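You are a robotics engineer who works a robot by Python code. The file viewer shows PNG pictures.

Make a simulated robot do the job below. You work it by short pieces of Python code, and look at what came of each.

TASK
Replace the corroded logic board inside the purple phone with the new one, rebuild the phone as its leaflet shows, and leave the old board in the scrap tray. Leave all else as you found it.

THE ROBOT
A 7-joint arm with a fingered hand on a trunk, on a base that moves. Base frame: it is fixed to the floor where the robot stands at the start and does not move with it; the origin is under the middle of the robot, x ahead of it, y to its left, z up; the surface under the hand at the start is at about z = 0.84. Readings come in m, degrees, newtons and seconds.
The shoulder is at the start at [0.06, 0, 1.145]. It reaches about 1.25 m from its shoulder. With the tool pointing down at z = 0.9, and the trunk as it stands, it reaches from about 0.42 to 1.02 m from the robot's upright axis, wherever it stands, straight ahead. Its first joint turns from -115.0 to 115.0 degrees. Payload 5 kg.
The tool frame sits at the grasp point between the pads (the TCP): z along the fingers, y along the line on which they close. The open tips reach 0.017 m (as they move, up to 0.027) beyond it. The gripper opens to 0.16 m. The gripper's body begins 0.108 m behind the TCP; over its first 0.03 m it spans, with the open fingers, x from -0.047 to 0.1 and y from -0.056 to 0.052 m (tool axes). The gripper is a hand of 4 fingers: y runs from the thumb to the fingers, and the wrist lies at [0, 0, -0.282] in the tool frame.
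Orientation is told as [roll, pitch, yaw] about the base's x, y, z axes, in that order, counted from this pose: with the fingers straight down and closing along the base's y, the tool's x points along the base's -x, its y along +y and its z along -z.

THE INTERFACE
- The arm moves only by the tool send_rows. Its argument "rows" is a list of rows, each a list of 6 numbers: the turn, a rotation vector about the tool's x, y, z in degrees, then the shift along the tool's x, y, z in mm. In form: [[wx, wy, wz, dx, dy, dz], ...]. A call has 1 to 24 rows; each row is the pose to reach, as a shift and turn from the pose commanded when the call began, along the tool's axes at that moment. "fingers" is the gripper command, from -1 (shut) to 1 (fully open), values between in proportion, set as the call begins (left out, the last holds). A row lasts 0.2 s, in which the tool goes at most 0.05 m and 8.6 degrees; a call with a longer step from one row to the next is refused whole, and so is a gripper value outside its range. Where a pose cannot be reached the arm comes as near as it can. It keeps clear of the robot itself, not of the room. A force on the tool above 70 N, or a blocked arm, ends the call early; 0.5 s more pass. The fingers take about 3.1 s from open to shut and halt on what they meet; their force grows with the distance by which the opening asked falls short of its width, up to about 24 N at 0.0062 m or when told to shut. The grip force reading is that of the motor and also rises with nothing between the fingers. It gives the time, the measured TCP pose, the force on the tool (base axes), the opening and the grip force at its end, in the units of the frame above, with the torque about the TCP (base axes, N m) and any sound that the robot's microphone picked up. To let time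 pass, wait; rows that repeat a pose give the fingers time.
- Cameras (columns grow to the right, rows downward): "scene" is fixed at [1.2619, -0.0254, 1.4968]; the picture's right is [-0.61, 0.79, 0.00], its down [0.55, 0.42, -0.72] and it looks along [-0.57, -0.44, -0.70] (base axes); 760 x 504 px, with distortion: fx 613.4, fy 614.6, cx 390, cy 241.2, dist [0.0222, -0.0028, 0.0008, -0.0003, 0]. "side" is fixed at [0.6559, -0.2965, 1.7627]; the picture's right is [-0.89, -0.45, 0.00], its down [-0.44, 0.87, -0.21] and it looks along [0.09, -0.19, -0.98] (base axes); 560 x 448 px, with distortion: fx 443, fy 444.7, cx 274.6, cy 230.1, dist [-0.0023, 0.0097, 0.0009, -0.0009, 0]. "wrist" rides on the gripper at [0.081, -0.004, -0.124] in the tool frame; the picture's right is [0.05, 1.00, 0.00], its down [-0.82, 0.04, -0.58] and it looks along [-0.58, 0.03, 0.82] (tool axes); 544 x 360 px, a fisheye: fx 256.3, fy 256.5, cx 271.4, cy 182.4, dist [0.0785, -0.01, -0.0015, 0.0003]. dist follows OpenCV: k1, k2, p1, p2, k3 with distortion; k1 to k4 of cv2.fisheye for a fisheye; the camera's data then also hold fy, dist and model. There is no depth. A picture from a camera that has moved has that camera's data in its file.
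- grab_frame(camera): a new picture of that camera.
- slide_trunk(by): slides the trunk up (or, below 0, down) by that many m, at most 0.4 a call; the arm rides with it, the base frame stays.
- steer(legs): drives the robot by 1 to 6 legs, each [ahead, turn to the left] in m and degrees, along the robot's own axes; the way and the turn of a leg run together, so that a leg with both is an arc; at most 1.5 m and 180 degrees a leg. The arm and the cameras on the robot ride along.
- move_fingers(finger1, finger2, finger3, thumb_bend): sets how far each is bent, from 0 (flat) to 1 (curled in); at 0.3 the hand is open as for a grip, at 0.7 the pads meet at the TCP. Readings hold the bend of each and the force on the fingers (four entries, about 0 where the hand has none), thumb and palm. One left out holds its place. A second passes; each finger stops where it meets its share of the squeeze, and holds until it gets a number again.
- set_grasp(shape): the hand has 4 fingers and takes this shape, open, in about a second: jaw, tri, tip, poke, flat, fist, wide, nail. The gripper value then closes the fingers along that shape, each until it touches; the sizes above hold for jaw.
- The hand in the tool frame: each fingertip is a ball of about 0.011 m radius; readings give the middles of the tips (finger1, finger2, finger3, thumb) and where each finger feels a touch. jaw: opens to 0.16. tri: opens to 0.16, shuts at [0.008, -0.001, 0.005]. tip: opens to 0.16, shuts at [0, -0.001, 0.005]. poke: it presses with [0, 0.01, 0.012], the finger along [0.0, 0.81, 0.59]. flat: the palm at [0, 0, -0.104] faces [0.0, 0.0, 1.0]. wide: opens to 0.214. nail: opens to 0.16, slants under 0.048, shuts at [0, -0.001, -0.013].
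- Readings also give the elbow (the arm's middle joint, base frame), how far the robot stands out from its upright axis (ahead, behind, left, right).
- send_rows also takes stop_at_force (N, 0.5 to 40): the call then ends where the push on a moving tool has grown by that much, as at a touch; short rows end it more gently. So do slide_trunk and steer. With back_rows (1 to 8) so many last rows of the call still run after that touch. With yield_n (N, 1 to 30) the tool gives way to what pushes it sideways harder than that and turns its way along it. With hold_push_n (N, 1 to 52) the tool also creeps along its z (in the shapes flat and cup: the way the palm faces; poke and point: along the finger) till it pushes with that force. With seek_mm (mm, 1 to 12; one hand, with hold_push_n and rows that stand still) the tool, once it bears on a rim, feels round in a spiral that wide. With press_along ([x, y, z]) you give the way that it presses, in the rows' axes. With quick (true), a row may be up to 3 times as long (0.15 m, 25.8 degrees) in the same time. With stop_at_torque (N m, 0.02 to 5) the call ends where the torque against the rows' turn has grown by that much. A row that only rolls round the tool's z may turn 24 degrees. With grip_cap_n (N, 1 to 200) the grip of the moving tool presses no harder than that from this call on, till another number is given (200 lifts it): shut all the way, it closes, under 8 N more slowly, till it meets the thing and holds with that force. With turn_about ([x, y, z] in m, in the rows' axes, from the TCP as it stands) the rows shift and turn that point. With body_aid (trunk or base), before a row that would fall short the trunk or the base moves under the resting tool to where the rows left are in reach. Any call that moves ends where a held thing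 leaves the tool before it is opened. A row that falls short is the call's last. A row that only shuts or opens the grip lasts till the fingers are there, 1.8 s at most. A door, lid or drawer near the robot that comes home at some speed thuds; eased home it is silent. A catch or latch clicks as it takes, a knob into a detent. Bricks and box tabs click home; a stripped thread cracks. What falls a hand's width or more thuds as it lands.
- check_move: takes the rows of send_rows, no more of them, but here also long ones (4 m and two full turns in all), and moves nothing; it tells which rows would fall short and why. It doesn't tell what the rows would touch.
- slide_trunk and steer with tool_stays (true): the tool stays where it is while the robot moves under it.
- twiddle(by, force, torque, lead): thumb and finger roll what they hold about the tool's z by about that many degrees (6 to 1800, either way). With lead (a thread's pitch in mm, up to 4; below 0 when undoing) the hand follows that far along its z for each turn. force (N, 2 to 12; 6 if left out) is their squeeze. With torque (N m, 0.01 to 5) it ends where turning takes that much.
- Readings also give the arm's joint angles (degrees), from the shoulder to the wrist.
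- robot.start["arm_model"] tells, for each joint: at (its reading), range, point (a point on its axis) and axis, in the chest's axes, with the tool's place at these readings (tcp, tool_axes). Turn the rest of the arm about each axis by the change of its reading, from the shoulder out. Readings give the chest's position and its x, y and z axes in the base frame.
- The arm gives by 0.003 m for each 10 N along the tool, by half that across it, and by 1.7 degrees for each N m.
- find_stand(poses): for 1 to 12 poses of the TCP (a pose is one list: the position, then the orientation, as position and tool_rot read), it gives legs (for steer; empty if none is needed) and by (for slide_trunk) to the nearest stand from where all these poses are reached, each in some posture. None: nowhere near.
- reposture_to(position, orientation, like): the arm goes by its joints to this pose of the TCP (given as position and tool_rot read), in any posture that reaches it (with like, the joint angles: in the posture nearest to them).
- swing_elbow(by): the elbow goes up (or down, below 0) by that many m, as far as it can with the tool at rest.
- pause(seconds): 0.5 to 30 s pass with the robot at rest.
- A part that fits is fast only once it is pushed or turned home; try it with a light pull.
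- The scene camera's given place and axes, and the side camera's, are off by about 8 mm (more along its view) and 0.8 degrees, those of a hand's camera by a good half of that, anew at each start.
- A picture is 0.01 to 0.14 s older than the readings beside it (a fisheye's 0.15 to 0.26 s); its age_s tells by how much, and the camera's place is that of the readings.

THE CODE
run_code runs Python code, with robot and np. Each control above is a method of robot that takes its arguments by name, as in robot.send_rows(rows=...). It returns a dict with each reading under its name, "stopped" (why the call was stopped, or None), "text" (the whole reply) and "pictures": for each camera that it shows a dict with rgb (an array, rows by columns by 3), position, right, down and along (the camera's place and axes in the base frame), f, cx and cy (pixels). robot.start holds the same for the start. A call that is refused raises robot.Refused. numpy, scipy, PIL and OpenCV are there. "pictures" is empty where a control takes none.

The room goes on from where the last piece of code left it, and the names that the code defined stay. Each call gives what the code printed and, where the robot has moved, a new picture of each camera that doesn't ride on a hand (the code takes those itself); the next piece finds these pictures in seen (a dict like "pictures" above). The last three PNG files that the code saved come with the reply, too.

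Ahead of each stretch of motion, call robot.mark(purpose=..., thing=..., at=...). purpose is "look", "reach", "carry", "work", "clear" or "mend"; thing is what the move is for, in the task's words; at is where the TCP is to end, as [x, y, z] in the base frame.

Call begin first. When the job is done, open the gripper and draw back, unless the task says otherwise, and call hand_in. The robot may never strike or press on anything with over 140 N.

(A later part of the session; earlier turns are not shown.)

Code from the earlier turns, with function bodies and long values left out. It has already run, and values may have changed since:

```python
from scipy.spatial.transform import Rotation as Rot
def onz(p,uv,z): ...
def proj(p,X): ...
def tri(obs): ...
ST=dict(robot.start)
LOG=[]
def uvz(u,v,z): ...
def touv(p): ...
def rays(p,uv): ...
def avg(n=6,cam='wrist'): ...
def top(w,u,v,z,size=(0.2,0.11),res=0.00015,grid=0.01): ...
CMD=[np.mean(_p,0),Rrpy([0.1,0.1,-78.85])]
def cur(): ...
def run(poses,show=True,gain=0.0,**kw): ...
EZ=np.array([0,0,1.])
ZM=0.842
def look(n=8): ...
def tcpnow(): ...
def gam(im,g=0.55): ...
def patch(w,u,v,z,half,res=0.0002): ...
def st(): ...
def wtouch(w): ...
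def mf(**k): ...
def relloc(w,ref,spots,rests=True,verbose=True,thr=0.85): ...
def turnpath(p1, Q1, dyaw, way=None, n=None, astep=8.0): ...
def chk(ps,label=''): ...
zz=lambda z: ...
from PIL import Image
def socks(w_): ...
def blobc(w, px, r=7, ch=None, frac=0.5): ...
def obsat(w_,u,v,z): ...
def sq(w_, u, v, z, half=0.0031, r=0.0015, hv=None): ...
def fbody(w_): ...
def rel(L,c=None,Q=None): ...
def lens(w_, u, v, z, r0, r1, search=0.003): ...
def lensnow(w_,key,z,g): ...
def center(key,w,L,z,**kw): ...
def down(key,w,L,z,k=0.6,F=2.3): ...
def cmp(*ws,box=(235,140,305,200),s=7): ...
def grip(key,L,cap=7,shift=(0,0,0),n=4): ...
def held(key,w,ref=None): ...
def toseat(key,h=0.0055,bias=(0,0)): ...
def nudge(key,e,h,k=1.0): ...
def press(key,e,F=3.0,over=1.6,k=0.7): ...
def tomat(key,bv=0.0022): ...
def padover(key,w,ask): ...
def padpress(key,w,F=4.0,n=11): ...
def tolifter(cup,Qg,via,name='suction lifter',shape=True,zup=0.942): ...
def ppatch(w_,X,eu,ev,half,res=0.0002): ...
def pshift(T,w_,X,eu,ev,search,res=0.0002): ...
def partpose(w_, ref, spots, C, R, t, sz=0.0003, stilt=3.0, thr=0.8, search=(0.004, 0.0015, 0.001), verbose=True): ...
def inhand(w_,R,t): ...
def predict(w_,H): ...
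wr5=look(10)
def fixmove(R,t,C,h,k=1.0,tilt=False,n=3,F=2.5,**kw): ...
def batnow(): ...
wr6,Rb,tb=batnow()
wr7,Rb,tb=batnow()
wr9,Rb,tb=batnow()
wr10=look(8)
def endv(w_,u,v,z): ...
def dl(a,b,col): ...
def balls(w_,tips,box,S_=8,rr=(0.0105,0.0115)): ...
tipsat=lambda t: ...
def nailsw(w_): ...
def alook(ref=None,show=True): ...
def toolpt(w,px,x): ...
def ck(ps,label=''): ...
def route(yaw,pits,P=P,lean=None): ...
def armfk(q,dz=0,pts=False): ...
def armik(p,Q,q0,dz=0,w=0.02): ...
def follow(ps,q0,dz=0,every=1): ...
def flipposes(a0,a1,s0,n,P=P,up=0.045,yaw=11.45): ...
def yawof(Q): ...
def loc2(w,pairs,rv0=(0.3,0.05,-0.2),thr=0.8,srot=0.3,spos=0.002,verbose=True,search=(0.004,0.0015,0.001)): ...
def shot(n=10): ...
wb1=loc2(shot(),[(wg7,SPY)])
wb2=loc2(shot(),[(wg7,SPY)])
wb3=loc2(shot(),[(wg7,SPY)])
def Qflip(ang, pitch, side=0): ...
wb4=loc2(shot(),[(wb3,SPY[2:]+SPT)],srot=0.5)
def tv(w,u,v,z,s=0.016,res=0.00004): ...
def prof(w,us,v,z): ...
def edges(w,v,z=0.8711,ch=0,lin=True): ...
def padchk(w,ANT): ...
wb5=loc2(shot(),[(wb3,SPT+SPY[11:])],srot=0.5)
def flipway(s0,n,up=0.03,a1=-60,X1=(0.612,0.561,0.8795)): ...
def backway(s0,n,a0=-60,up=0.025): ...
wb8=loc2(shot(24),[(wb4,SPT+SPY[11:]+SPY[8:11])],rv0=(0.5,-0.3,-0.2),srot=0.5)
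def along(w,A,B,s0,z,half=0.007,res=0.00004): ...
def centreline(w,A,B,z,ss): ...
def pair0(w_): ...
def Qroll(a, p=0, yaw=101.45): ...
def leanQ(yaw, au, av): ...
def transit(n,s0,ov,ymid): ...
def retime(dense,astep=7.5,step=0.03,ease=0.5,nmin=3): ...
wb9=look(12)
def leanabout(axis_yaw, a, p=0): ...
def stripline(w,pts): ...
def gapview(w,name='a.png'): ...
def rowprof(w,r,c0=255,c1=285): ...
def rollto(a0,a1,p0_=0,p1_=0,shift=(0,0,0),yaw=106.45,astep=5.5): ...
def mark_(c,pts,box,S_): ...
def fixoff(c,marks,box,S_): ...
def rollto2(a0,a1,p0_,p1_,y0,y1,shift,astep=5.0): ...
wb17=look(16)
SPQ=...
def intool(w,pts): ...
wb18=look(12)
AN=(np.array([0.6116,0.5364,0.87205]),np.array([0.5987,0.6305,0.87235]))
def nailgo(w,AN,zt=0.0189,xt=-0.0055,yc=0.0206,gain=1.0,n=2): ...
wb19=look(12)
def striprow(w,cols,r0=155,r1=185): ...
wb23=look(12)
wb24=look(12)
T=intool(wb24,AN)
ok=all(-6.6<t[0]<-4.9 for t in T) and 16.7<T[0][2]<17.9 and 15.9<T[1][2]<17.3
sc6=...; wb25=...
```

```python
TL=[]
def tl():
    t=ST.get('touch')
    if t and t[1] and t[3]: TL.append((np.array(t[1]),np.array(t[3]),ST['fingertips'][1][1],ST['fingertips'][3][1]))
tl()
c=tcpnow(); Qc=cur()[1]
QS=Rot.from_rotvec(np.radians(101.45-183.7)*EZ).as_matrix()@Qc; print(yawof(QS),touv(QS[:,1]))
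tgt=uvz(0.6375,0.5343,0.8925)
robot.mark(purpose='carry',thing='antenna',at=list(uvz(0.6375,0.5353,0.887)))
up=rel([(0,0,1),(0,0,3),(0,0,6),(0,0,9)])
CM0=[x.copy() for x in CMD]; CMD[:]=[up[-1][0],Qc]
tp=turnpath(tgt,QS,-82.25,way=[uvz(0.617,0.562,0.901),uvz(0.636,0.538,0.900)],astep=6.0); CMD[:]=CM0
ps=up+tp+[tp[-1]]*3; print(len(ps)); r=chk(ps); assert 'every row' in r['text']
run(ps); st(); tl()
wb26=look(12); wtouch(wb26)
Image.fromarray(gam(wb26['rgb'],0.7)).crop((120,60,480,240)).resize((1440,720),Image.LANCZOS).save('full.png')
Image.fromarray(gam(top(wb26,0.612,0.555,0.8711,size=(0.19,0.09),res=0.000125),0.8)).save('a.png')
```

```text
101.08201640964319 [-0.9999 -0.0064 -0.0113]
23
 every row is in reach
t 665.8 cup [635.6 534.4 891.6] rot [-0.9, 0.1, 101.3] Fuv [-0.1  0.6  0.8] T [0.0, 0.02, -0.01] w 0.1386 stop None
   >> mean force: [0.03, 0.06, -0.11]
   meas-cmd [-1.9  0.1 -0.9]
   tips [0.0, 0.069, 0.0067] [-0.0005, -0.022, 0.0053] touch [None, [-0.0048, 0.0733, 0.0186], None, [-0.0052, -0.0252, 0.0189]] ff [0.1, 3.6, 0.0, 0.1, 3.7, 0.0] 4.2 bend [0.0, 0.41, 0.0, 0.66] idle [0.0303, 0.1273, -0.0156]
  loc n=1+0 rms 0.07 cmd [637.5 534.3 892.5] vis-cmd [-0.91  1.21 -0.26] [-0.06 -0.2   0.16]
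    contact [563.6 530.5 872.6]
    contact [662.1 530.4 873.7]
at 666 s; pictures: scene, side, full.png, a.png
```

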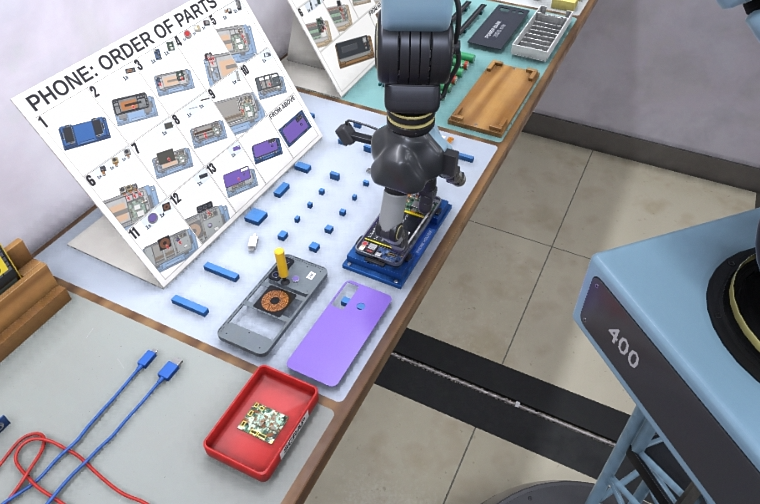

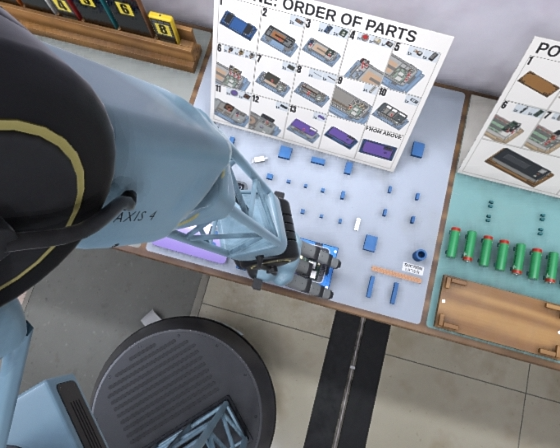

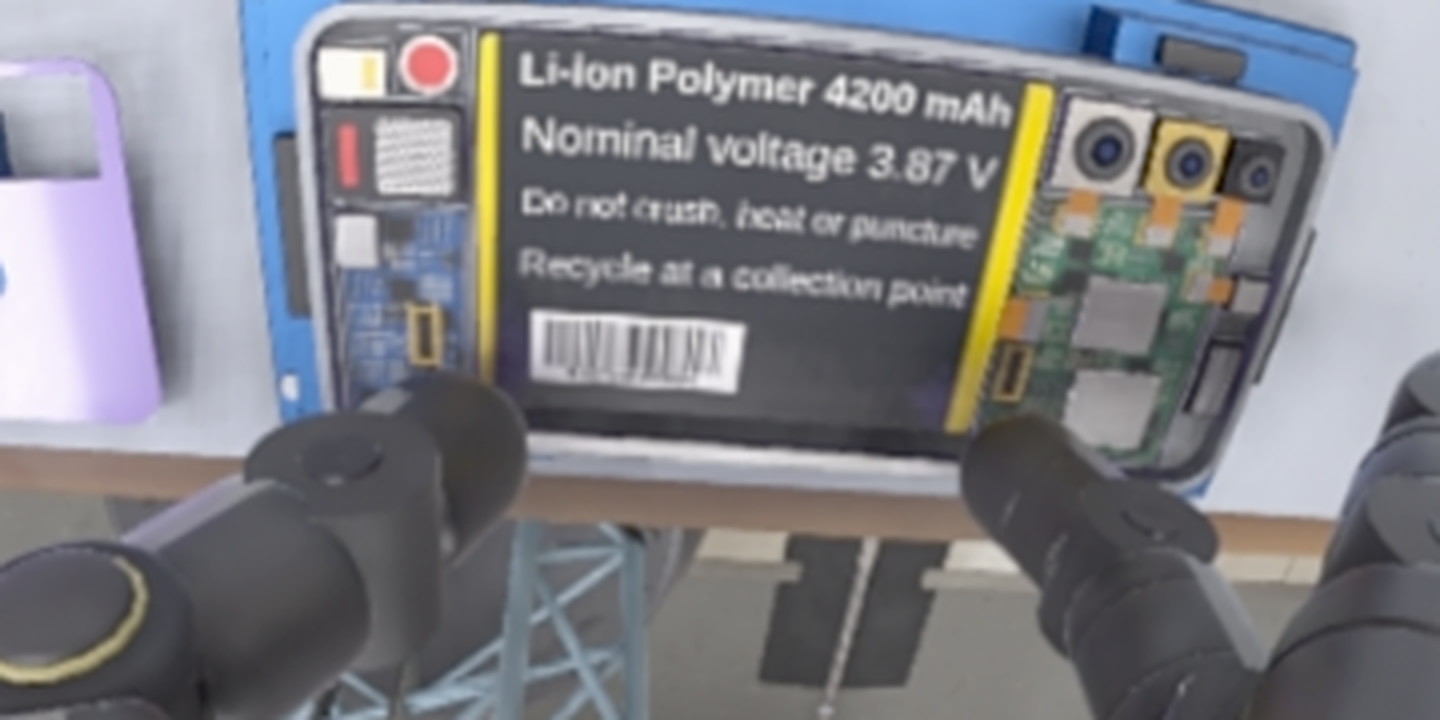

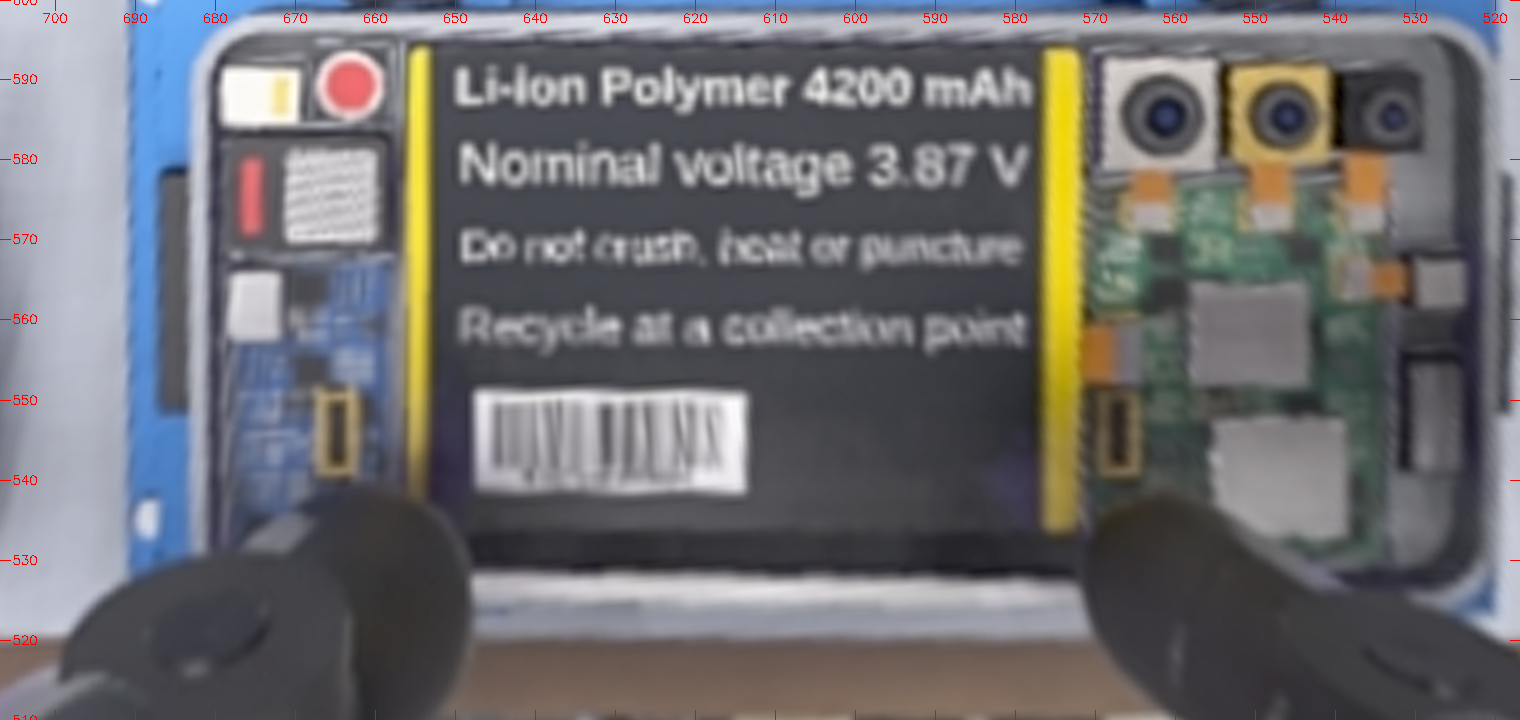

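```python
SPZ=[(u,v,0.8711,0.005) for u in (0.586,0.622,0.633,0.644) for v in (0.5885,0.5788,0.5685,0.5585)]+[(0.6475,0.549,0.8711,0.004),(0.6475,0.539,0.8711,0.004),(0.632,0.5445,0.8711,0.007),(0.574,0.593,0.8711,0.004),(0.6555,0.593,0.8711,0.004),(0.6643,0.5888,0.8701,0.004),(0.677,0.588,0.87,0.004),(0.676,0.561,0.87,0.005),(0.549,0.5572,0.8695,0.008),(0.545,0.539,0.8695,0.008)]
wb26=loc2(wb26,[(wb17,SPZ),(wb4,SPZ)],rv0=(-0.1,-0.1,0.15),srot=0.3); wtouch(wb26); print([ (a.tolist(),b.tolist()) for a,b in wb26['res'] if np.abs(b).max()>2.5])
def gold(w,u,v,z,h=0.0035):
    P_=patch(w,u,v,z,h,0.0001); s=np.clip((P_[...,0]+P_[...,1])/2-P_[...,2]*1.0-0.5*np.abs(P_[...,0]-P_[...,1]),0,None); s=np.clip(s-0.5*s.max(),0,None); n=(s.shape[0]-1)//2; yy,xx=np.mgrid[:2*n+1,:2*n+1]
    return proj(w,uvz(u-((xx*s).sum()/s.sum()-n)*1e-4,v-((yy*s).sum()/s.sum()-n)*1e-4,z))[0]
for nm,(u,v),ws in (('main',(0.5678,0.5298),(wb3,wb2,wb1,wb4,wb5,wb8,wb18,wb19)),('sub',(0.6628,0.5298),(wb3,wb2,wb1,wb4,wb5,wb8,wb17,wb18,wb19))):
    obs=[(w_,gold(w_,u,v,0.8682)) for w_ in ws]; X,res=tri(obs); print(nm,(touv(X)*1000).round(2),res)
for nm,(u,v) in (('main',(0.5678,0.5298)),('sub',(0.6628,0.5298))):
    for w_ in (wr5,wr6,wr7,wr9):
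        print(nm,[(touv(onz(w_,gold(w_,u,v,0.8682),0.8682)[0])*1000).round(1)],end=' ')
    print()
Image.fromarray(gam(top(wb26,0.612,0.54,0.8711,size=(0.13,0.05),res=0.00008333),0.8)).save('a.png')
```

```text
loc2 n=36 rms 2.53 tcp [637.52 535.56 892.84] vis-cmd [0.02 1.26 0.34] [0.75 0.33 0.14]
    contact [564.4 530.2 873.7]
    contact [662.9 530.2 874.2]
[([656.0, 593.0, 871.0], [0.2, -8.7]), ([677.0, 588.0, 870.0], [6.9, -10.0]), ([676.0, 561.0, 870.0], [6.1, -1.3]), ([644.0, 579.0, 871.0], [-4.1, -0.2]), ([664.0, 589.0, 870.0], [-5.4, 2.1]), ([677.0, 588.0, 870.0], [2.1, -8.4])]
main [568.49 531.02 865.78] [array([-3.5, -0.6]), array([-3.4, -0.6]), array([-3.4, -0.2]), array([ 1.6, -0.5]), array([ 1.7, -0.6]), array([ 1.6, -0.5]), array([-1.7,  0.5]), array([-1.7,  0.4])]
sub [662.63 529.59 867.96] [array([-0.2, -0. ]), array([-0.2, -0.1]), array([-0.1,  0.2]), array([-0.3, -0.3]), array([-0.4, -0.3]), array([-0.4, -0.4]), array([-0.4, -0.3]), array([-0.6, -0.2]), array([-0.7, -0.2])]
main [array([571. , 532.7, 868.2])] main [array([570.1, 533.1, 868.2])] code375:5: RuntimeWarning: invalid value encountered in scalar divide
  return proj(w,uvz(u-((xx*s).sum()/s.sum()-n)*1e-4,v-((yy*s).sum()/s.sum()-n)*1e-4,z))[0]
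main [array([nan, nan, nan])] main [array([nan, nan, nan])] 
sub [array([nan, nan, nan])] sub [array([nan, nan, nan])] sub [array([nan, nan, nan])] sub [array([nan, nan, nan])]
at 666 s; pictures: a.png
```

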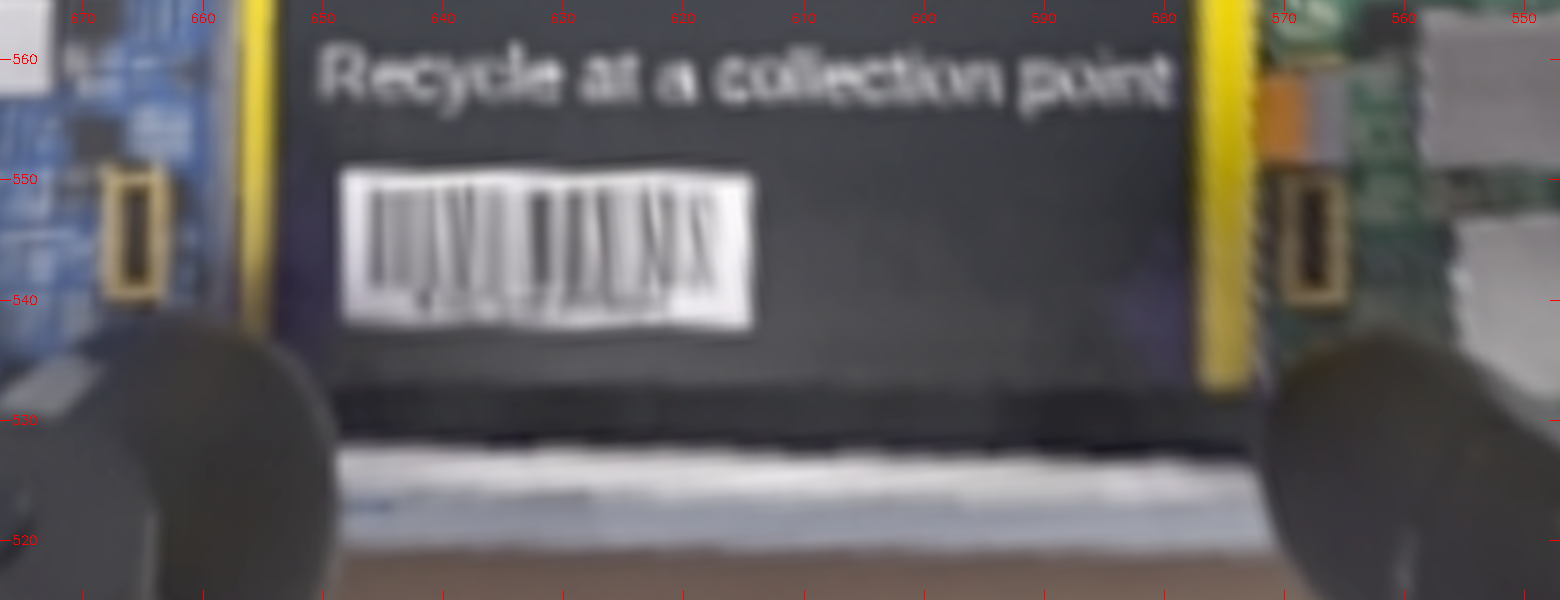

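```python
def antline(w,ztop=0.016,cols=np.arange(258,352,3)):
    r_=striprow(w,cols,158,182); ok=np.isfinite(r_)
    for it in range(4):
        c=np.polyfit(cols[ok],r_[ok],1); e=r_-np.polyval(c,cols); ok=np.abs(e)<max(0.3,1.5*np.std(e[ok]))
    pv,Qv=w['vis']; o=Qv.T@(w['position']-pv); res=[]
    for cc in (232,368):
        d=Qv.T@np.ravel(rays(w,np.array([[cc,np.polyval(c,cc)]]))); res.append((o+d*(ztop-o[2])/d[2]))
    return res,ok.sum()
print('wb25 plug mids',intool(wb25,AN)); L25,n=antline(wb25); print([(a*1000).round(2) for a in L25],n); L26,n=antline(wb26); print([(a*1000).round(2) for a in L26],n)
print([( (a*1000).round(1),(b*1000).round(1)) for a,b,_,_ in TL])
AT=(np.array([-0.0057,-0.0235,0.0158]),np.array([-0.0058,0.0715,0.0152]))   # plug top centres in the hand: thumb, finger
def antw(w): pv,Qv=w['vis']; return [(touv(pv+Qv@a)*1000).round(2) for a in AT]
NEAR=[(u,v,0.8711,0.005) for u in (0.586,0.622,0.633,0.644) for v in (0.5685,0.5585)]+[(0.6475,0.549,0.8711,0.004),(0.6475,0.539,0.8711,0.004),(0.632,0.5445,0.8711,0.007),(0.6632,0.5445,0.8685,0.005),(0.5672,0.5445,0.8685,0.004),(0.549,0.5572,0.8695,0.008),(0.545,0.539,0.8695,0.008)]
for nm,pairs,sr in (('wb4 all',[(wb4,SPZ)],0.1),('wb3 all',[(wb3,SPZ)],0.1),('wb17 all',[(wb17,SPZ)],0.1),('near',[(wb4,NEAR),(wb3,NEAR),(wb17,NEAR)],0.1),('wr10',[(wr10,SPZ)],0.1),('wb9',[(wb9,SPZ)],0.1),('all free',[(wb4,SPZ),(wb3,SPZ),(wb17,SPZ)],0.3)):
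    x=loc2(dict(wb26),pairs,rv0=(-0.15,-0.1,0.15),srot=sr); print(nm,antw(x))
```

```text
wb25 plug mids [array([ -5.65, -27.34,  16.81]), array([-5.52, 67.63, 16.  ])]
[array([ -5.3 , -23.54,  16.  ]), array([-7.09, 69.71, 16.  ])] 31
[array([ -4.99, -23.53,  16.  ]), array([-6.94, 69.67, 16.  ])] 31
[(array([-4.8, 72.9, 17.9]), array([ -4.2, -24.8,  19. ])), (array([-4.8, 73.3, 18.6]), array([ -5.2, -25.2,  18.9]))]
  loc2 n=20 rms 2.17 tcp [637.58 535.44 893.13] vis-cmd [0.08 1.14 0.63] [-0.03 -0.02  0.17]
wb4 all [array([661.28, 529.83, 877.6 ]), array([566.28, 529.4 , 877.1 ])]
  loc2 n=16 rms 2.36 tcp [637.51 535.42 893.17] vis-cmd [0.01 1.12 0.67] [-0.03 -0.12  0.17]
wb3 all [array([661.23, 529.81, 877.68]), array([566.24, 529.38, 877.02])]
  loc2 n=16 rms 2.11 tcp [637.41 535.2  892.29] vis-cmd [-0.09  0.9  -0.21] [-0.13 -0.06  0.07]
wb17 all [array([661.13, 529.66, 876.76]), array([566.13, 529.07, 876.22])]
  loc2 n=30 rms 1.35 tcp [637.47 535.34 892.91] vis-cmd [-0.03  1.04  0.41] [-0.13 -0.08  0.12]
near [array([661.18, 529.78, 877.39]), array([566.19, 529.28, 876.82])]
  loc2 n=20 rms 1.38 tcp [637.37 535.43 893.57] vis-cmd [-0.13  1.13  1.07] [-0.06 -0.17  0.08]
wr10 [array([661.12, 529.87, 878.09]), array([566.12, 529.29, 877.36])]
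  loc2 n=3 rms 4.02 tcp [637.24 535.73 894.7 ] vis-cmd [-0.26  1.43  2.2 ] [-0.15 -0.12  0.22]
wb9 [array([660.95, 530.14, 879.18]), array([565.95, 529.79, 878.56])]
  loc2 n=50 rms 1.99 tcp [637.51 535.56 892.98] vis-cmd [0.01 1.26 0.48] [0.69 0.29 0.2 ]
all free [array([661.16, 529.74, 877.46]), array([566.16, 529.34, 877.23])]
at 666 s; pictures: none, as the robot has not moved
```

```python
AT=(np.array([-0.0049,-0.0235,0.0158]),np.array([-0.00585,0.07155,0.0143]))
REFN=[(wb4,NEAR),(wb3,NEAR),(wb17,NEAR)]
def sloc(w=None,srot=0.12): return loc2(w or shot(12),REFN,rv0=(-0.15,-0.1,0.15),srot=srot)
def seatgo(w,z,gain=1.0,tv=(0.5297,0.5294),du=0,n=2,gz=None):
    pv,Qv=w['vis']; a,b=[pv+Qv@x for x in AT]; ta,tb=uvz(0.6626+du,tv[0],z),uvz(0.5675+du,tv[1],z)
    d0=(b-a)/np.linalg.norm(b-a); d1=(tb-ta)/np.linalg.norm(tb-ta); rv=np.cross(d0,d1)*gain; sh=((ta+tb)-(a+b))/2; sh=np.r_[sh[:2]*gain,sh[2]*(gz or gain)]
    p,Q=cur(); cm=(AT[0]+AT[1])/2; X=p+Q@cm; print('   shift',(touv(sh)*1000).round(2),'turn',np.degrees(rv).round(2)); out=[]
    for f in list(np.arange(1,n+1)/n)+[1,1]:
        fl=min(1,f*1.6); Qn=Rot.from_rotvec(rv*fl).as_matrix()@Q; out.append((X+np.r_[sh[:2]*fl,sh[2]*f]-Qn@cm,Qn))
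    return out
sloc(wb26); print(antw(wb26))
run(seatgo(wb26,0.8735,gain=0.75,gz=0.95,n=3,tv=(0.5299,0.5295)),stop_at_force=2.2); st(); tl()
wb27=sloc(); print(antw(wb27)); L_,n=antline(wb27); print([(a*1000).round(2) for a in L_],n)
Image.fromarray(gam(top(wb27,0.612,0.54,0.8711,size=(0.13,0.05),res=0.00008333),0.8)).save('a.png')
```

```text
loc2 n=30 rms 1.35 tcp [637.47 535.35 892.91] vis-cmd [-0.03  1.05  0.41] [-0.12 -0.08  0.12]
[array([661.18, 530.59, 877.39]), array([566.13, 529.22, 877.73])]
   shift [ 1.05 -0.15 -3.86] turn [ 0.03 -0.15  0.43]
t 667.0 cup [638.8 534.5 889. ] rot [-0.9, 0.1, 101.4] Fuv [-0.3 -0.1  0.6] T [0.0, 0.02, 0.03] w 0.1386 stop None
   >> mean force: [0.55, 0.15, 0.19]
   meas-cmd [0.3 0.5 0.3]
   tips [0.0, 0.069, 0.0067] [-0.0005, -0.022, 0.0053] touch [None, [-0.005, 0.0731, 0.0187], None, [-0.0054, -0.0261, 0.0186]] ff [0.1, 3.5, 0.0, 0.0, 3.6, 0.0] 3.5 bend [0.0, 0.41, 0.0, 0.66] idle [0.0303, 0.1273, -0.0156]
  loc2 n=29 rms 1.24 tcp [639.08 535.25 889.02] vis-cmd [0.53 1.28 0.31] [-0.09 -0.01 -0.23]
[array([662.81, 530.44, 873.53]), array([567.75, 529.22, 873.72])]
[array([ -4.92, -23.53,  16.  ]), array([-6.65, 69.59, 16.  ])] 32
at 667 s; pictures: scene, side, a.png
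```

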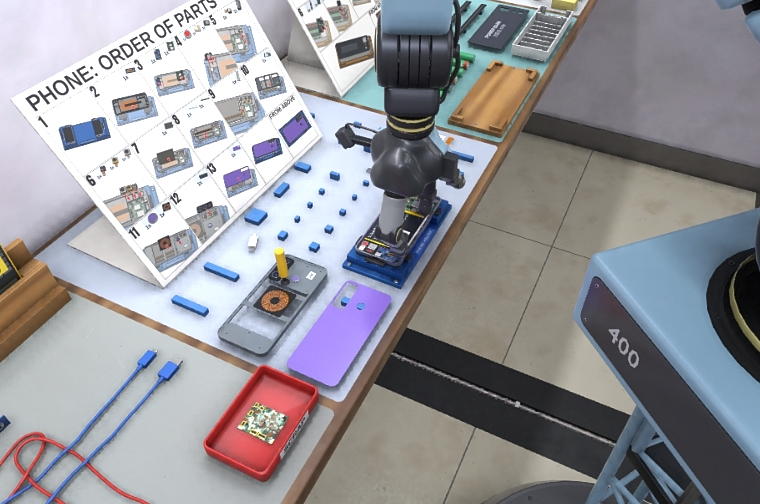

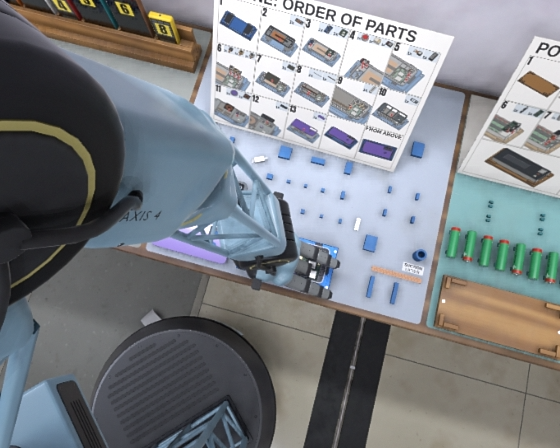

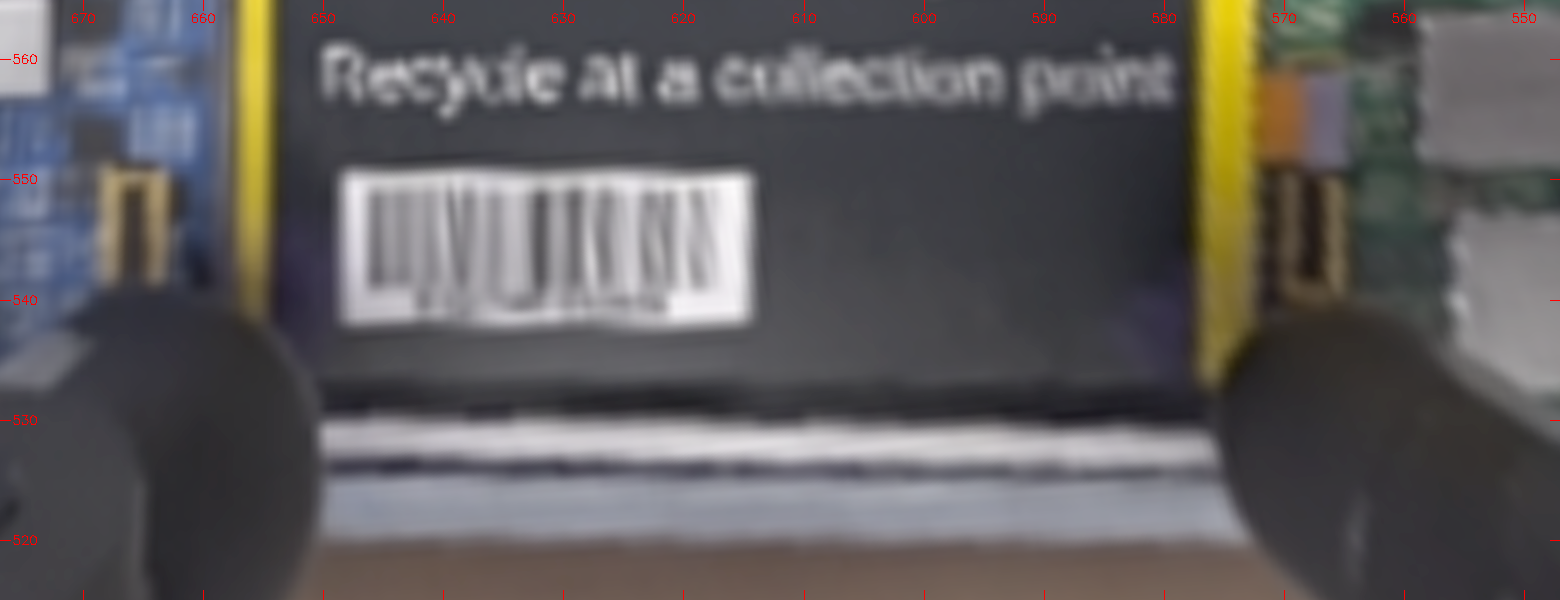

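```python
AT=(np.array([-0.0048,-0.0238,0.0158]),np.array([-0.0056,0.0713,0.0143]))
run(seatgo(wb27,0.8713,gain=0.85,gz=0.95,n=3,tv=(0.5297,0.5294)),stop_at_force=2.2); st(); tl()
wb28=sloc(); print(antw(wb28)); wtouch(wb28); L_,n=antline(wb28); print([(a*1000).round(2) for a in L_],n)
Image.fromarray(gam(top(wb28,0.612,0.54,0.8711,size=(0.13,0.05),res=0.00008333),0.8)).save('a.png')
```

```text
shift [-0.43 -0.39 -2.21] turn [ 0.02 -0.09  0.4 ]
t 669.0 cup [637.1 533.  886.5] rot [-0.9, 0.1, 101.9] Fuv [-0.6  0.3  0.3] T [-0.03, 0.03, -0.02] w 0.1407 stop stopped in row 5: the force on the tool changed by as much as was asked; the commanded pose now lies on the row's line, as far along as the tool got
   >> mean force: [-0.65, -0.27, -0.93]
   >> stopped in row 5: the force on the tool changed by as much as was asked; the commanded pose now lies on the row's line, as far along as the tool got
   tips [0.0005, 0.0673, 0.0061] [-0.0003, -0.0247, 0.0036] touch [None, [-0.005, 0.0701, 0.0173], None, [-0.0051, -0.0283, 0.0197]] ff [0.1, 3.6, 0.1, 0.0, 3.1, 0.0] 3.5 bend [0.0, 0.42, 0.0, 0.64] idle [0.0303, 0.1273, -0.0156]
  loc2 n=30 rms 1.54 tcp [638.16 535.09 887.72] vis-cmd [0.03 1.67 1.19] [-0.05 -0.   -0.11]
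[array([662.17, 530.15, 872.28]), array([567.05, 529.93, 872.31])]
    contact [568.3 530.5 869.3]
    contact [666.7 529.8 868.5]
[array([ -4.94, -23.53,  16.  ]), array([-5.83, 69.36, 16.  ])] 29
at 669 s; pictures: scene, side, a.png
```

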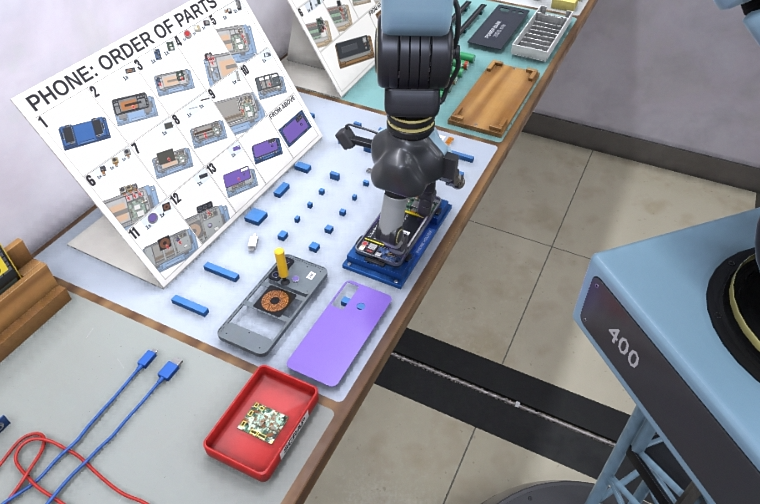

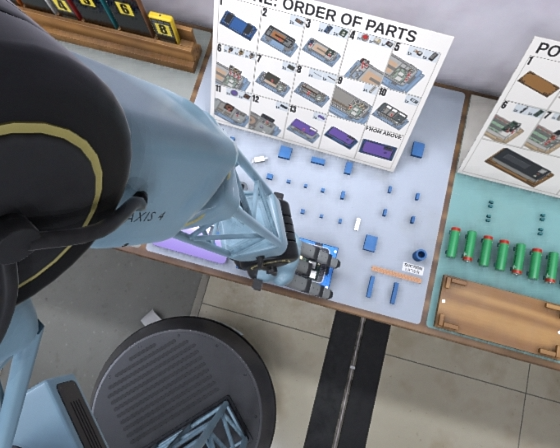

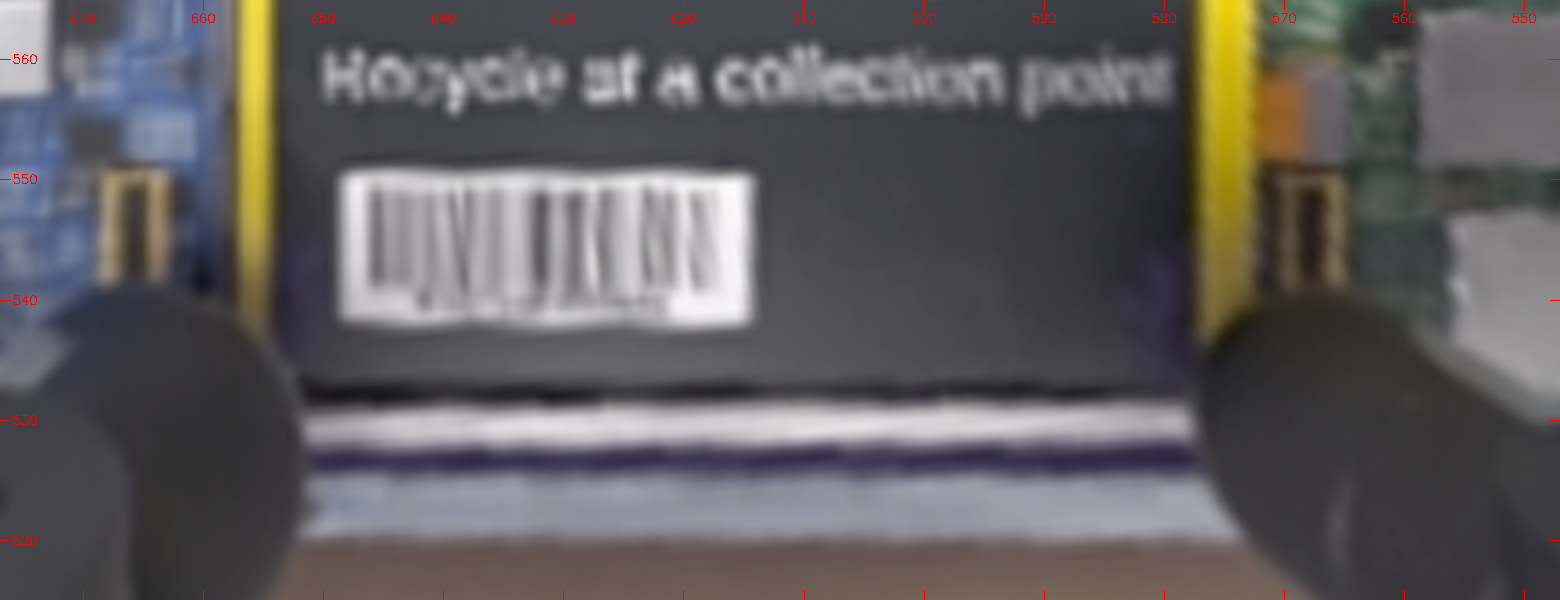

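```python
AT=(np.array([-0.0048,-0.0266,0.0158]),np.array([-0.0054,0.0684,0.0152]))
print(antw(wb28))
run(seatgo(wb28,0.8712,gain=0.75,gz=0.9,n=2,tv=(0.5297,0.5295)),stop_at_force=3); st(); tl()
wb29=sloc(); print(antw(wb29)); wtouch(wb29); L_,n=antline(wb29); print([(a*1000).round(2) for a in L_],n)
Image.fromarray(gam(top(wb29,0.612,0.54,0.8711,size=(0.13,0.05),res=0.00008333),0.8)).save('a.png')
```

```text
[array([664.97, 530.14, 872.33]), array([569.97, 530.12, 871.45])]
   shift [-1.81 -0.4  -0.62] turn [-0.08  0.39 -0.08]
t 670.0 cup [635.6 533.2 886.1] rot [-0.6, 0.1, 101.9] Fuv [1.9 1.  2.4] T [-0.02, 0.09, -0.01] w 0.1409 stop None
   >> mean force: [0.96, -0.69, 1.92]
   >> heard: snap
   meas-cmd [-1.1 -0.  -0.4]
   tips [-0.0006, 0.0661, 0.0064] [-0.0003, -0.0247, 0.0036] touch [None, [-0.0033, 0.0697, 0.0168], None, [-0.0053, -0.028, 0.0192]] ff [0.0, 3.7, 0.0, 0.0, 4.0, 0.1] 3.4 bend [0.0, 0.42, 0.0, 0.64] idle [0.0303, 0.1273, -0.0156]
  loc2 n=28 rms 1.41 tcp [636.68 535.01 886.7 ] vis-cmd [0.26 1.95 0.93] [-0.11 -0.1   0.02]
[array([663.4 , 530.05, 871.16]), array([568.4 , 530.12, 870.81])]
    contact [567.1 532.2 869.2]
    contact [664.8 529.5 867.8]
[array([ -4.85, -23.53,  16.  ]), array([-5.81, 69.35, 16.  ])] 29
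at 670 s; pictures: scene, side, a.png
```

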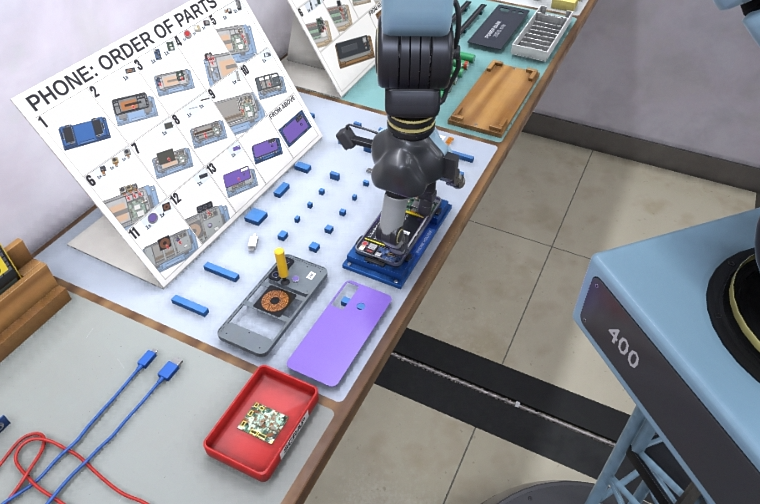

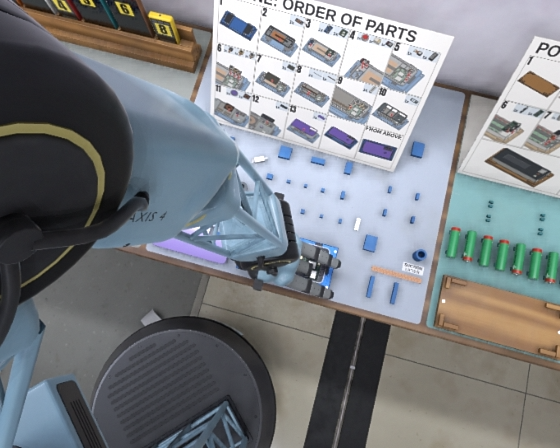

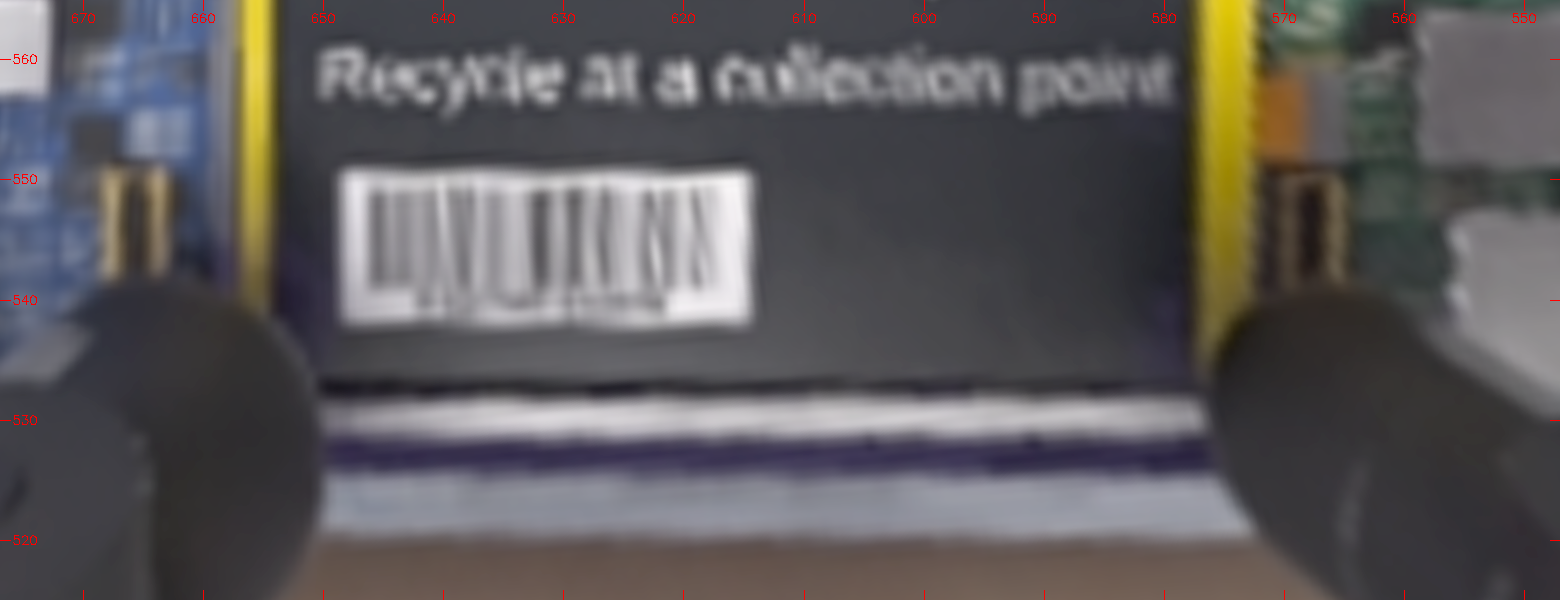

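```python
c=tcpnow(); robot.mark(purpose='work',thing='antenna',at=list(uvz(c[0],c[1],c[2]+0.0013)))
run(rel([(0.2,0,0.7),(0.3,0,1.3),(0.3,0,1.3),(0.3,0,1.3)])); st()
wb30=sloc(); wtouch(wb30)
for w_ in (wb28,wb29,wb30): centreline(w_,(0.58,0.5305),(0.648,0.5305),0.8694,np.arange(0.001,0.067,0.001))
```

```text
t 670.9 cup [636.2 534.3 888. ] rot [-0.9, 0.1, 101.9] Fuv [-0.   1.   0.4] T [-0.01, 0.03, -0.02] w 0.1409 stop None
   >> mean force: [0.25, 0.12, 0.29]
   >> heard: pop
   meas-cmd [-0.5  1.3  0.9]
   tips [-0.0006, 0.0661, 0.0064] [-0.0003, -0.0247, 0.0036] touch [None, [-0.0048, 0.0696, 0.0172], None, [-0.0051, -0.0284, 0.019]] ff [0.0, 3.6, 0.0, 0.0, 3.6, 0.0] 3.5 bend [0.0, 0.42, 0.0, 0.64] idle [0.0303, 0.1273, -0.0156]
  loc2 n=28 rms 1.31 tcp [636.59 534.79 887.78] vis-cmd [-0.13  1.74  0.71] [-0.08 -0.12  0.01]
    contact [567.1 530.5 869.8]
    contact [665.2 529.5 869.1]
   line [580.   528.73] [648.   528.27] n 66 width 3.00 sd 0.05
   line [580.   529.18] [648.   528.98] n 66 width 2.90 sd 0.05
   line [580.   528.41] [648.  528.2] n 66 width 2.95 sd 0.05
at 671 s; pictures: scene, side
```

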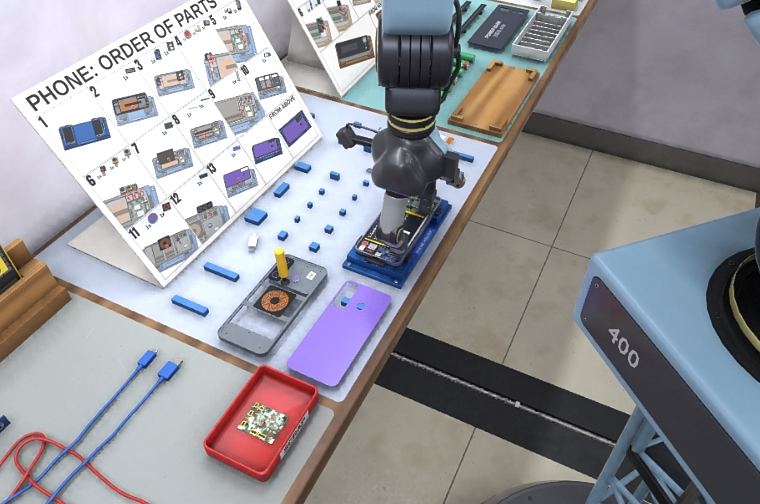

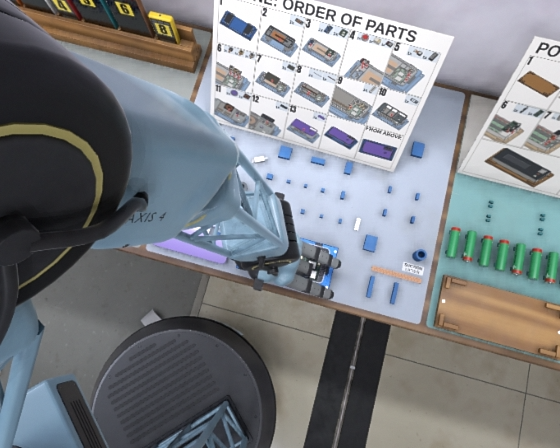

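```python
for L_ in LOG:
    if 'heard' in L_['text'] or 178<L_['clock']<192:
        t=[l for l in L_['text'].split('\n') if 'heard' in l or 'mean force' in l or 'stopped in' in l]
        print(L_['clock'],(touv(np.array(L_['position']))*1000).round(1),L_['force'],L_['finger forces'][1],L_['finger forces'][4],[x[:60] for x in t])
```

```text
44.0 [601.5 557.7 932.8] [0.6, 0.1, -0.2] 20.4 20.3 ['heard: pop']
73.6 [565.4 565.3 926.3] [1.8, -0.1, -0.8] 14.2 13.4 ['mean force: [0.11, -0.35, -0.41]', 'heard: pop']
141.8 [566.1 551.4 888. ] [-1.2, 3.2, 2.5] 12.3 17.2 ['mean force: [-0.76, 2.67, 2.75]', 'heard: pop']
143.3 [562.5 553.4 888. ] [0.4, -0.5, 0.8] 0.1 0.0 ['heard: pop, snap']
145.6 [562.  552.5 887.8] [-0.3, 2.2, 0.4] 7.2 10.2 ['mean force: [-0.66, 2.34, 0.77]', 'heard: snap']
147.6 [562.4 552.5 894.4] [0.0, -0.4, 0.5] 13.1 13.3 ['heard: pop']
167.3 [593.1 545.4 892.5] [-0.1, -0.2, 0.7] 6.3 5.4 ['heard: pop']
180.5 [594.8 530.3 886.9] [-0.3, -0.5, 1.3] 0.0 1.1 ['stopped in row 11: the force on the tool changed by as much ']
181.4 [593.3 529.7 887.4] [-3.6, 0.9, 6.3] 0.3 6.1 ['mean force: [-2.04, 0.56, 4.51]', 'heard: pop']
182.7 [595.5 531.3 887.9] [-2.2, 1.0, 3.7] 3.7 1.8 ['mean force: [-1.52, -0.46, 2.64]', 'heard: snap']
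183.7 [595.4 531.4 887.8] [-0.2, -1.2, 3.6] 0.0 3.5 ['mean force: [-0.73, -0.32, 2.66]']
185.1 [595.5 531.7 887.9] [-0.2, 0.1, 1.0] 0.1 0.5 ['stopped in row 4: the force on the tool changed by as much a']
186.1 [595.4 531.8 887.7] [1.0, 0.3, 1.6] 0.0 0.7 ['stopped in row 3: the force on the tool changed by as much a']
186.7 [594.9 531.6 887.7] [0.0, -0.9, 0.6] 0.1 0.0 []
187.9 [591.8 532.1 887.6] [-8.9, -1.4, -0.1] 5.9 14.7 ['mean force: [-3.91, -0.81, -0.02]']
189.1 [591.5 532.1 888.6] [-0.4, 0.7, 0.2] 0.0 0.0 ['heard: pop', 'stopped in row 3: the held thing left the tool; the commande']
191.9 [590.6 531.1 897.7] [-0.2, 0.1, -0.1] 0.0 0.1 []
203.7 [562.9 584.8 868.2] [-1.3, 2.5, 1.3] 0.1 0.1 ['mean force: [-0.43, 0.63, 1.93]', 'heard: pop', 'stopped in row 4: the held thing left the tool; the commande']
205.5 [562.7 586.4 887.3] [-0.8, 1.0, 0.1] 0.1 0.0 ['heard: snap']
221.8 [564.4 583.  868.9] [1.1, -2.5, 1.7] 0.1 3.1 ['heard: pop', 'stopped in row 3: the force on the tool changed by as much a']
222.7 [562.5 584.5 868.6] [1.3, -2.2, 2.0] 0.0 4.0 ['heard: snap']
226.2 [563.8 582.6 879.2] [-1.0, -0.1, 0.0] 5.4 5.3 ['heard: pop']
246.7 [549.9 583.6 878.3] [-0.4, -0.4, -0.7] 9.0 8.9 ['heard: pop']
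262.4 [536.6 583.3 878.1] [-0.2, -0.4, 0.5] 8.6 8.6 ['heard: pop']
287.5 [614.7 564.6 931.2] [-0.9, -0.3, -0.3] 14.4 14.4 ['heard: pop']
319.2 [533.2 561.3 867. ] [1.0, -3.4, 1.4] 0.0 1.7 ['mean force: [0.89, -2.9, 2.25]', 'heard: pop']
353.7 [551.6 553.2 929.3] [-0.3, 0.0, -0.6] 13.7 14.2 ['heard: pop']
436.9 [548.9 538.7 917. ] [0.6, -0.4, 0.7] 14.2 14.3 ['heard: snap', 'stopped in row 11: the force on the tool changed by as much ']
480.0 [533.4 556.6 867.9] [-0.4, -0.5, 2.2] 0.0 2.3 ['heard: snap']
500.0 [535.  598.8 869.8] [-0.1, 0.1, 2.1] 1.7 0.0 ['heard: snap', 'stopped in row 12: the force on the tool changed by as much ']
518.8 [547.6 601.2 870.9] [0.5, -0.5, 2.3] 1.8 0.0 ['heard: snap', 'stopped in row 11: the force on the tool changed by as much ']
535.3 [563.2 599.5 870.4] [-0.5, -0.7, 3.1] 3.3 0.0 ['heard: snap']
559.1 [615.4 564.8 918.5] [-0.4, 0.8, 1.0] 14.6 15.0 ['heard: snap', 'stopped in row 10: the force on the tool changed by as much ']
670.0 [635.6 533.2 886.1] [2.1, -0.6, 2.4] 3.7 4.0 ['mean force: [0.96, -0.69, 1.92]', 'heard: snap']
670.9 [636.2 534.3 888. ] [0.2, -1.0, 0.4] 3.6 3.6 ['mean force: [0.25, 0.12, 0.29]', 'heard: pop']
at 671 s; pictures: none, as the robot has not moved
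```

```python
c=tcpnow(); robot.mark(purpose='work',thing='antenna',at=list(uvz(c[0],c[1],c[2]-0.0014)))
r=run(rel([(0.1,0.2,-0.7),(0.1,0.2,-1.4),(0.1,0.2,-1.4),(0.1,0.2,-1.4)])); st()
wb31=sloc(); wtouch(wb31); centreline(wb31,(0.58,0.5305),(0.648,0.5305),0.8694,np.arange(0.001,0.067,0.001))
```

```text
t 671.8 cup [636.3 533.5 886. ] rot [-0.8, 0.0, 101.9] Fuv [-0.5  0.2  0.2] T [-0.02, 0.1, -0.02] w 0.1409 stop None
   >> mean force: [-0.25, 0.17, 0.13]
   >> heard: snap
   meas-cmd [-0.6  0.3  0.3]
   tips [-0.0006, 0.0661, 0.0064] [-0.0003, -0.0247, 0.0036] touch [None, [-0.0047, 0.0699, 0.018], None, [-0.0053, -0.0285, 0.0193]] ff [0.0, 3.8, 0.0, 0.0, 3.2, 0.0] 3.6 bend [0.0, 0.42, 0.0, 0.64] idle [0.0303, 0.1273, -0.0156]
  loc2 n=28 rms 1.44 tcp [636.65 535.06 886.81] vis-cmd [-0.16  1.81  1.15] [-0.08 -0.13 -0.04]
    contact [566.9 530.8 868.1]
    contact [665.3 529.6 867.8]
   line [580.   529.14] [648.   529.01] n 66 width 2.90 sd 0.05
at 672 s; pictures: scene, side
```

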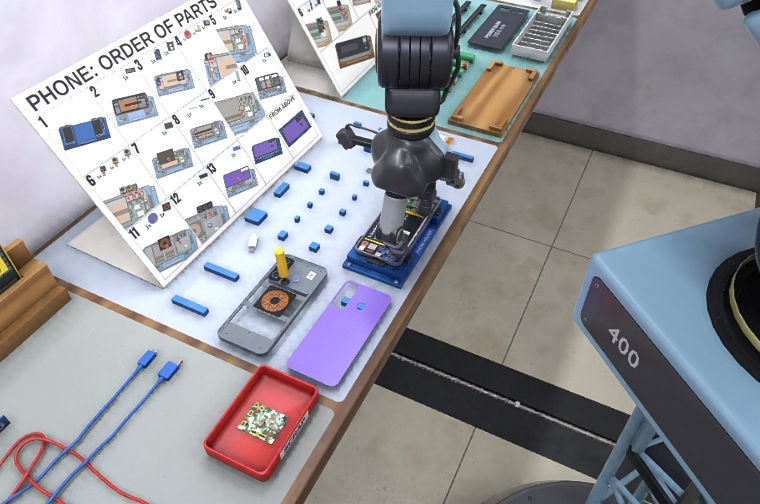

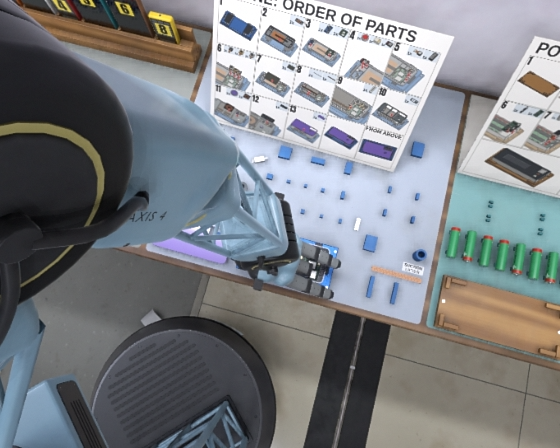

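```python
c=tcpnow(); print(c)
robot.mark(purpose='clear',thing='antenna cable',at=list(uvz(c[0],c[1],c[2]+0.012)))
r=mf(finger2=0.395,thumb_bend=0.62)
print(r['text'][:600])
```

```text
[0.6368 0.5333 0.8857]
t 673.0 cup [635.7 533.9 885.5] rot [-0.4, 0.3, 101.9] Fuv [ 0.2  0.  -0.1] T [0.01, -0.04, 0.0] w 0.1452 stop None
   >> mean force: [0.02, 0.26, 0.07]
   tips [0.0001, 0.0733, 0.0059] [0.0, -0.0296, 0.004] touch None ff [0.0, 0.1, 0.0, 0.0, 0.1, 0.0] 0.1 bend [0.0, 0.39, 0.0, 0.61] idle [0.0303, 0.1273, -0.0156]
clock: 673.0
position: [0.729, -0.3971, 0.8855]
tool_rot: [-0.4, 0.3, 101.9]
force: [0.2, 0.0, -0.1]
mean force: [0.02, 0.26, 0.07]
ft_torque: [0.01, -0.04, 0.0]
width: 0.1452
finger_force: 0.1
shape: fingers
bend: [0.0, 0.39, 0.0, 0.61]
finger forces: [0.0, 0.1, 0.0, 0.0, 0.1, 0.0]
fingertips: [[0.0303, 0.1273, -0.0156], [0.0001, 0.0733, 0.0059], [-0.0302, 0.1265, -0.016], [0.0, -0.0296, 0.004]]
joint angles: [65.6, 41.3, -9.7, 130.2, 38.1, 11.0, 25.0]
elbow: [0.8072, -0.2957, 1.616]
trunk travel left (down, up): [-0.623, 0.367]
robot x, y, heading: [0.8173, 0.0929, -32.6]
stands out: [0.31,
at 673 s; pictures: scene, side
```

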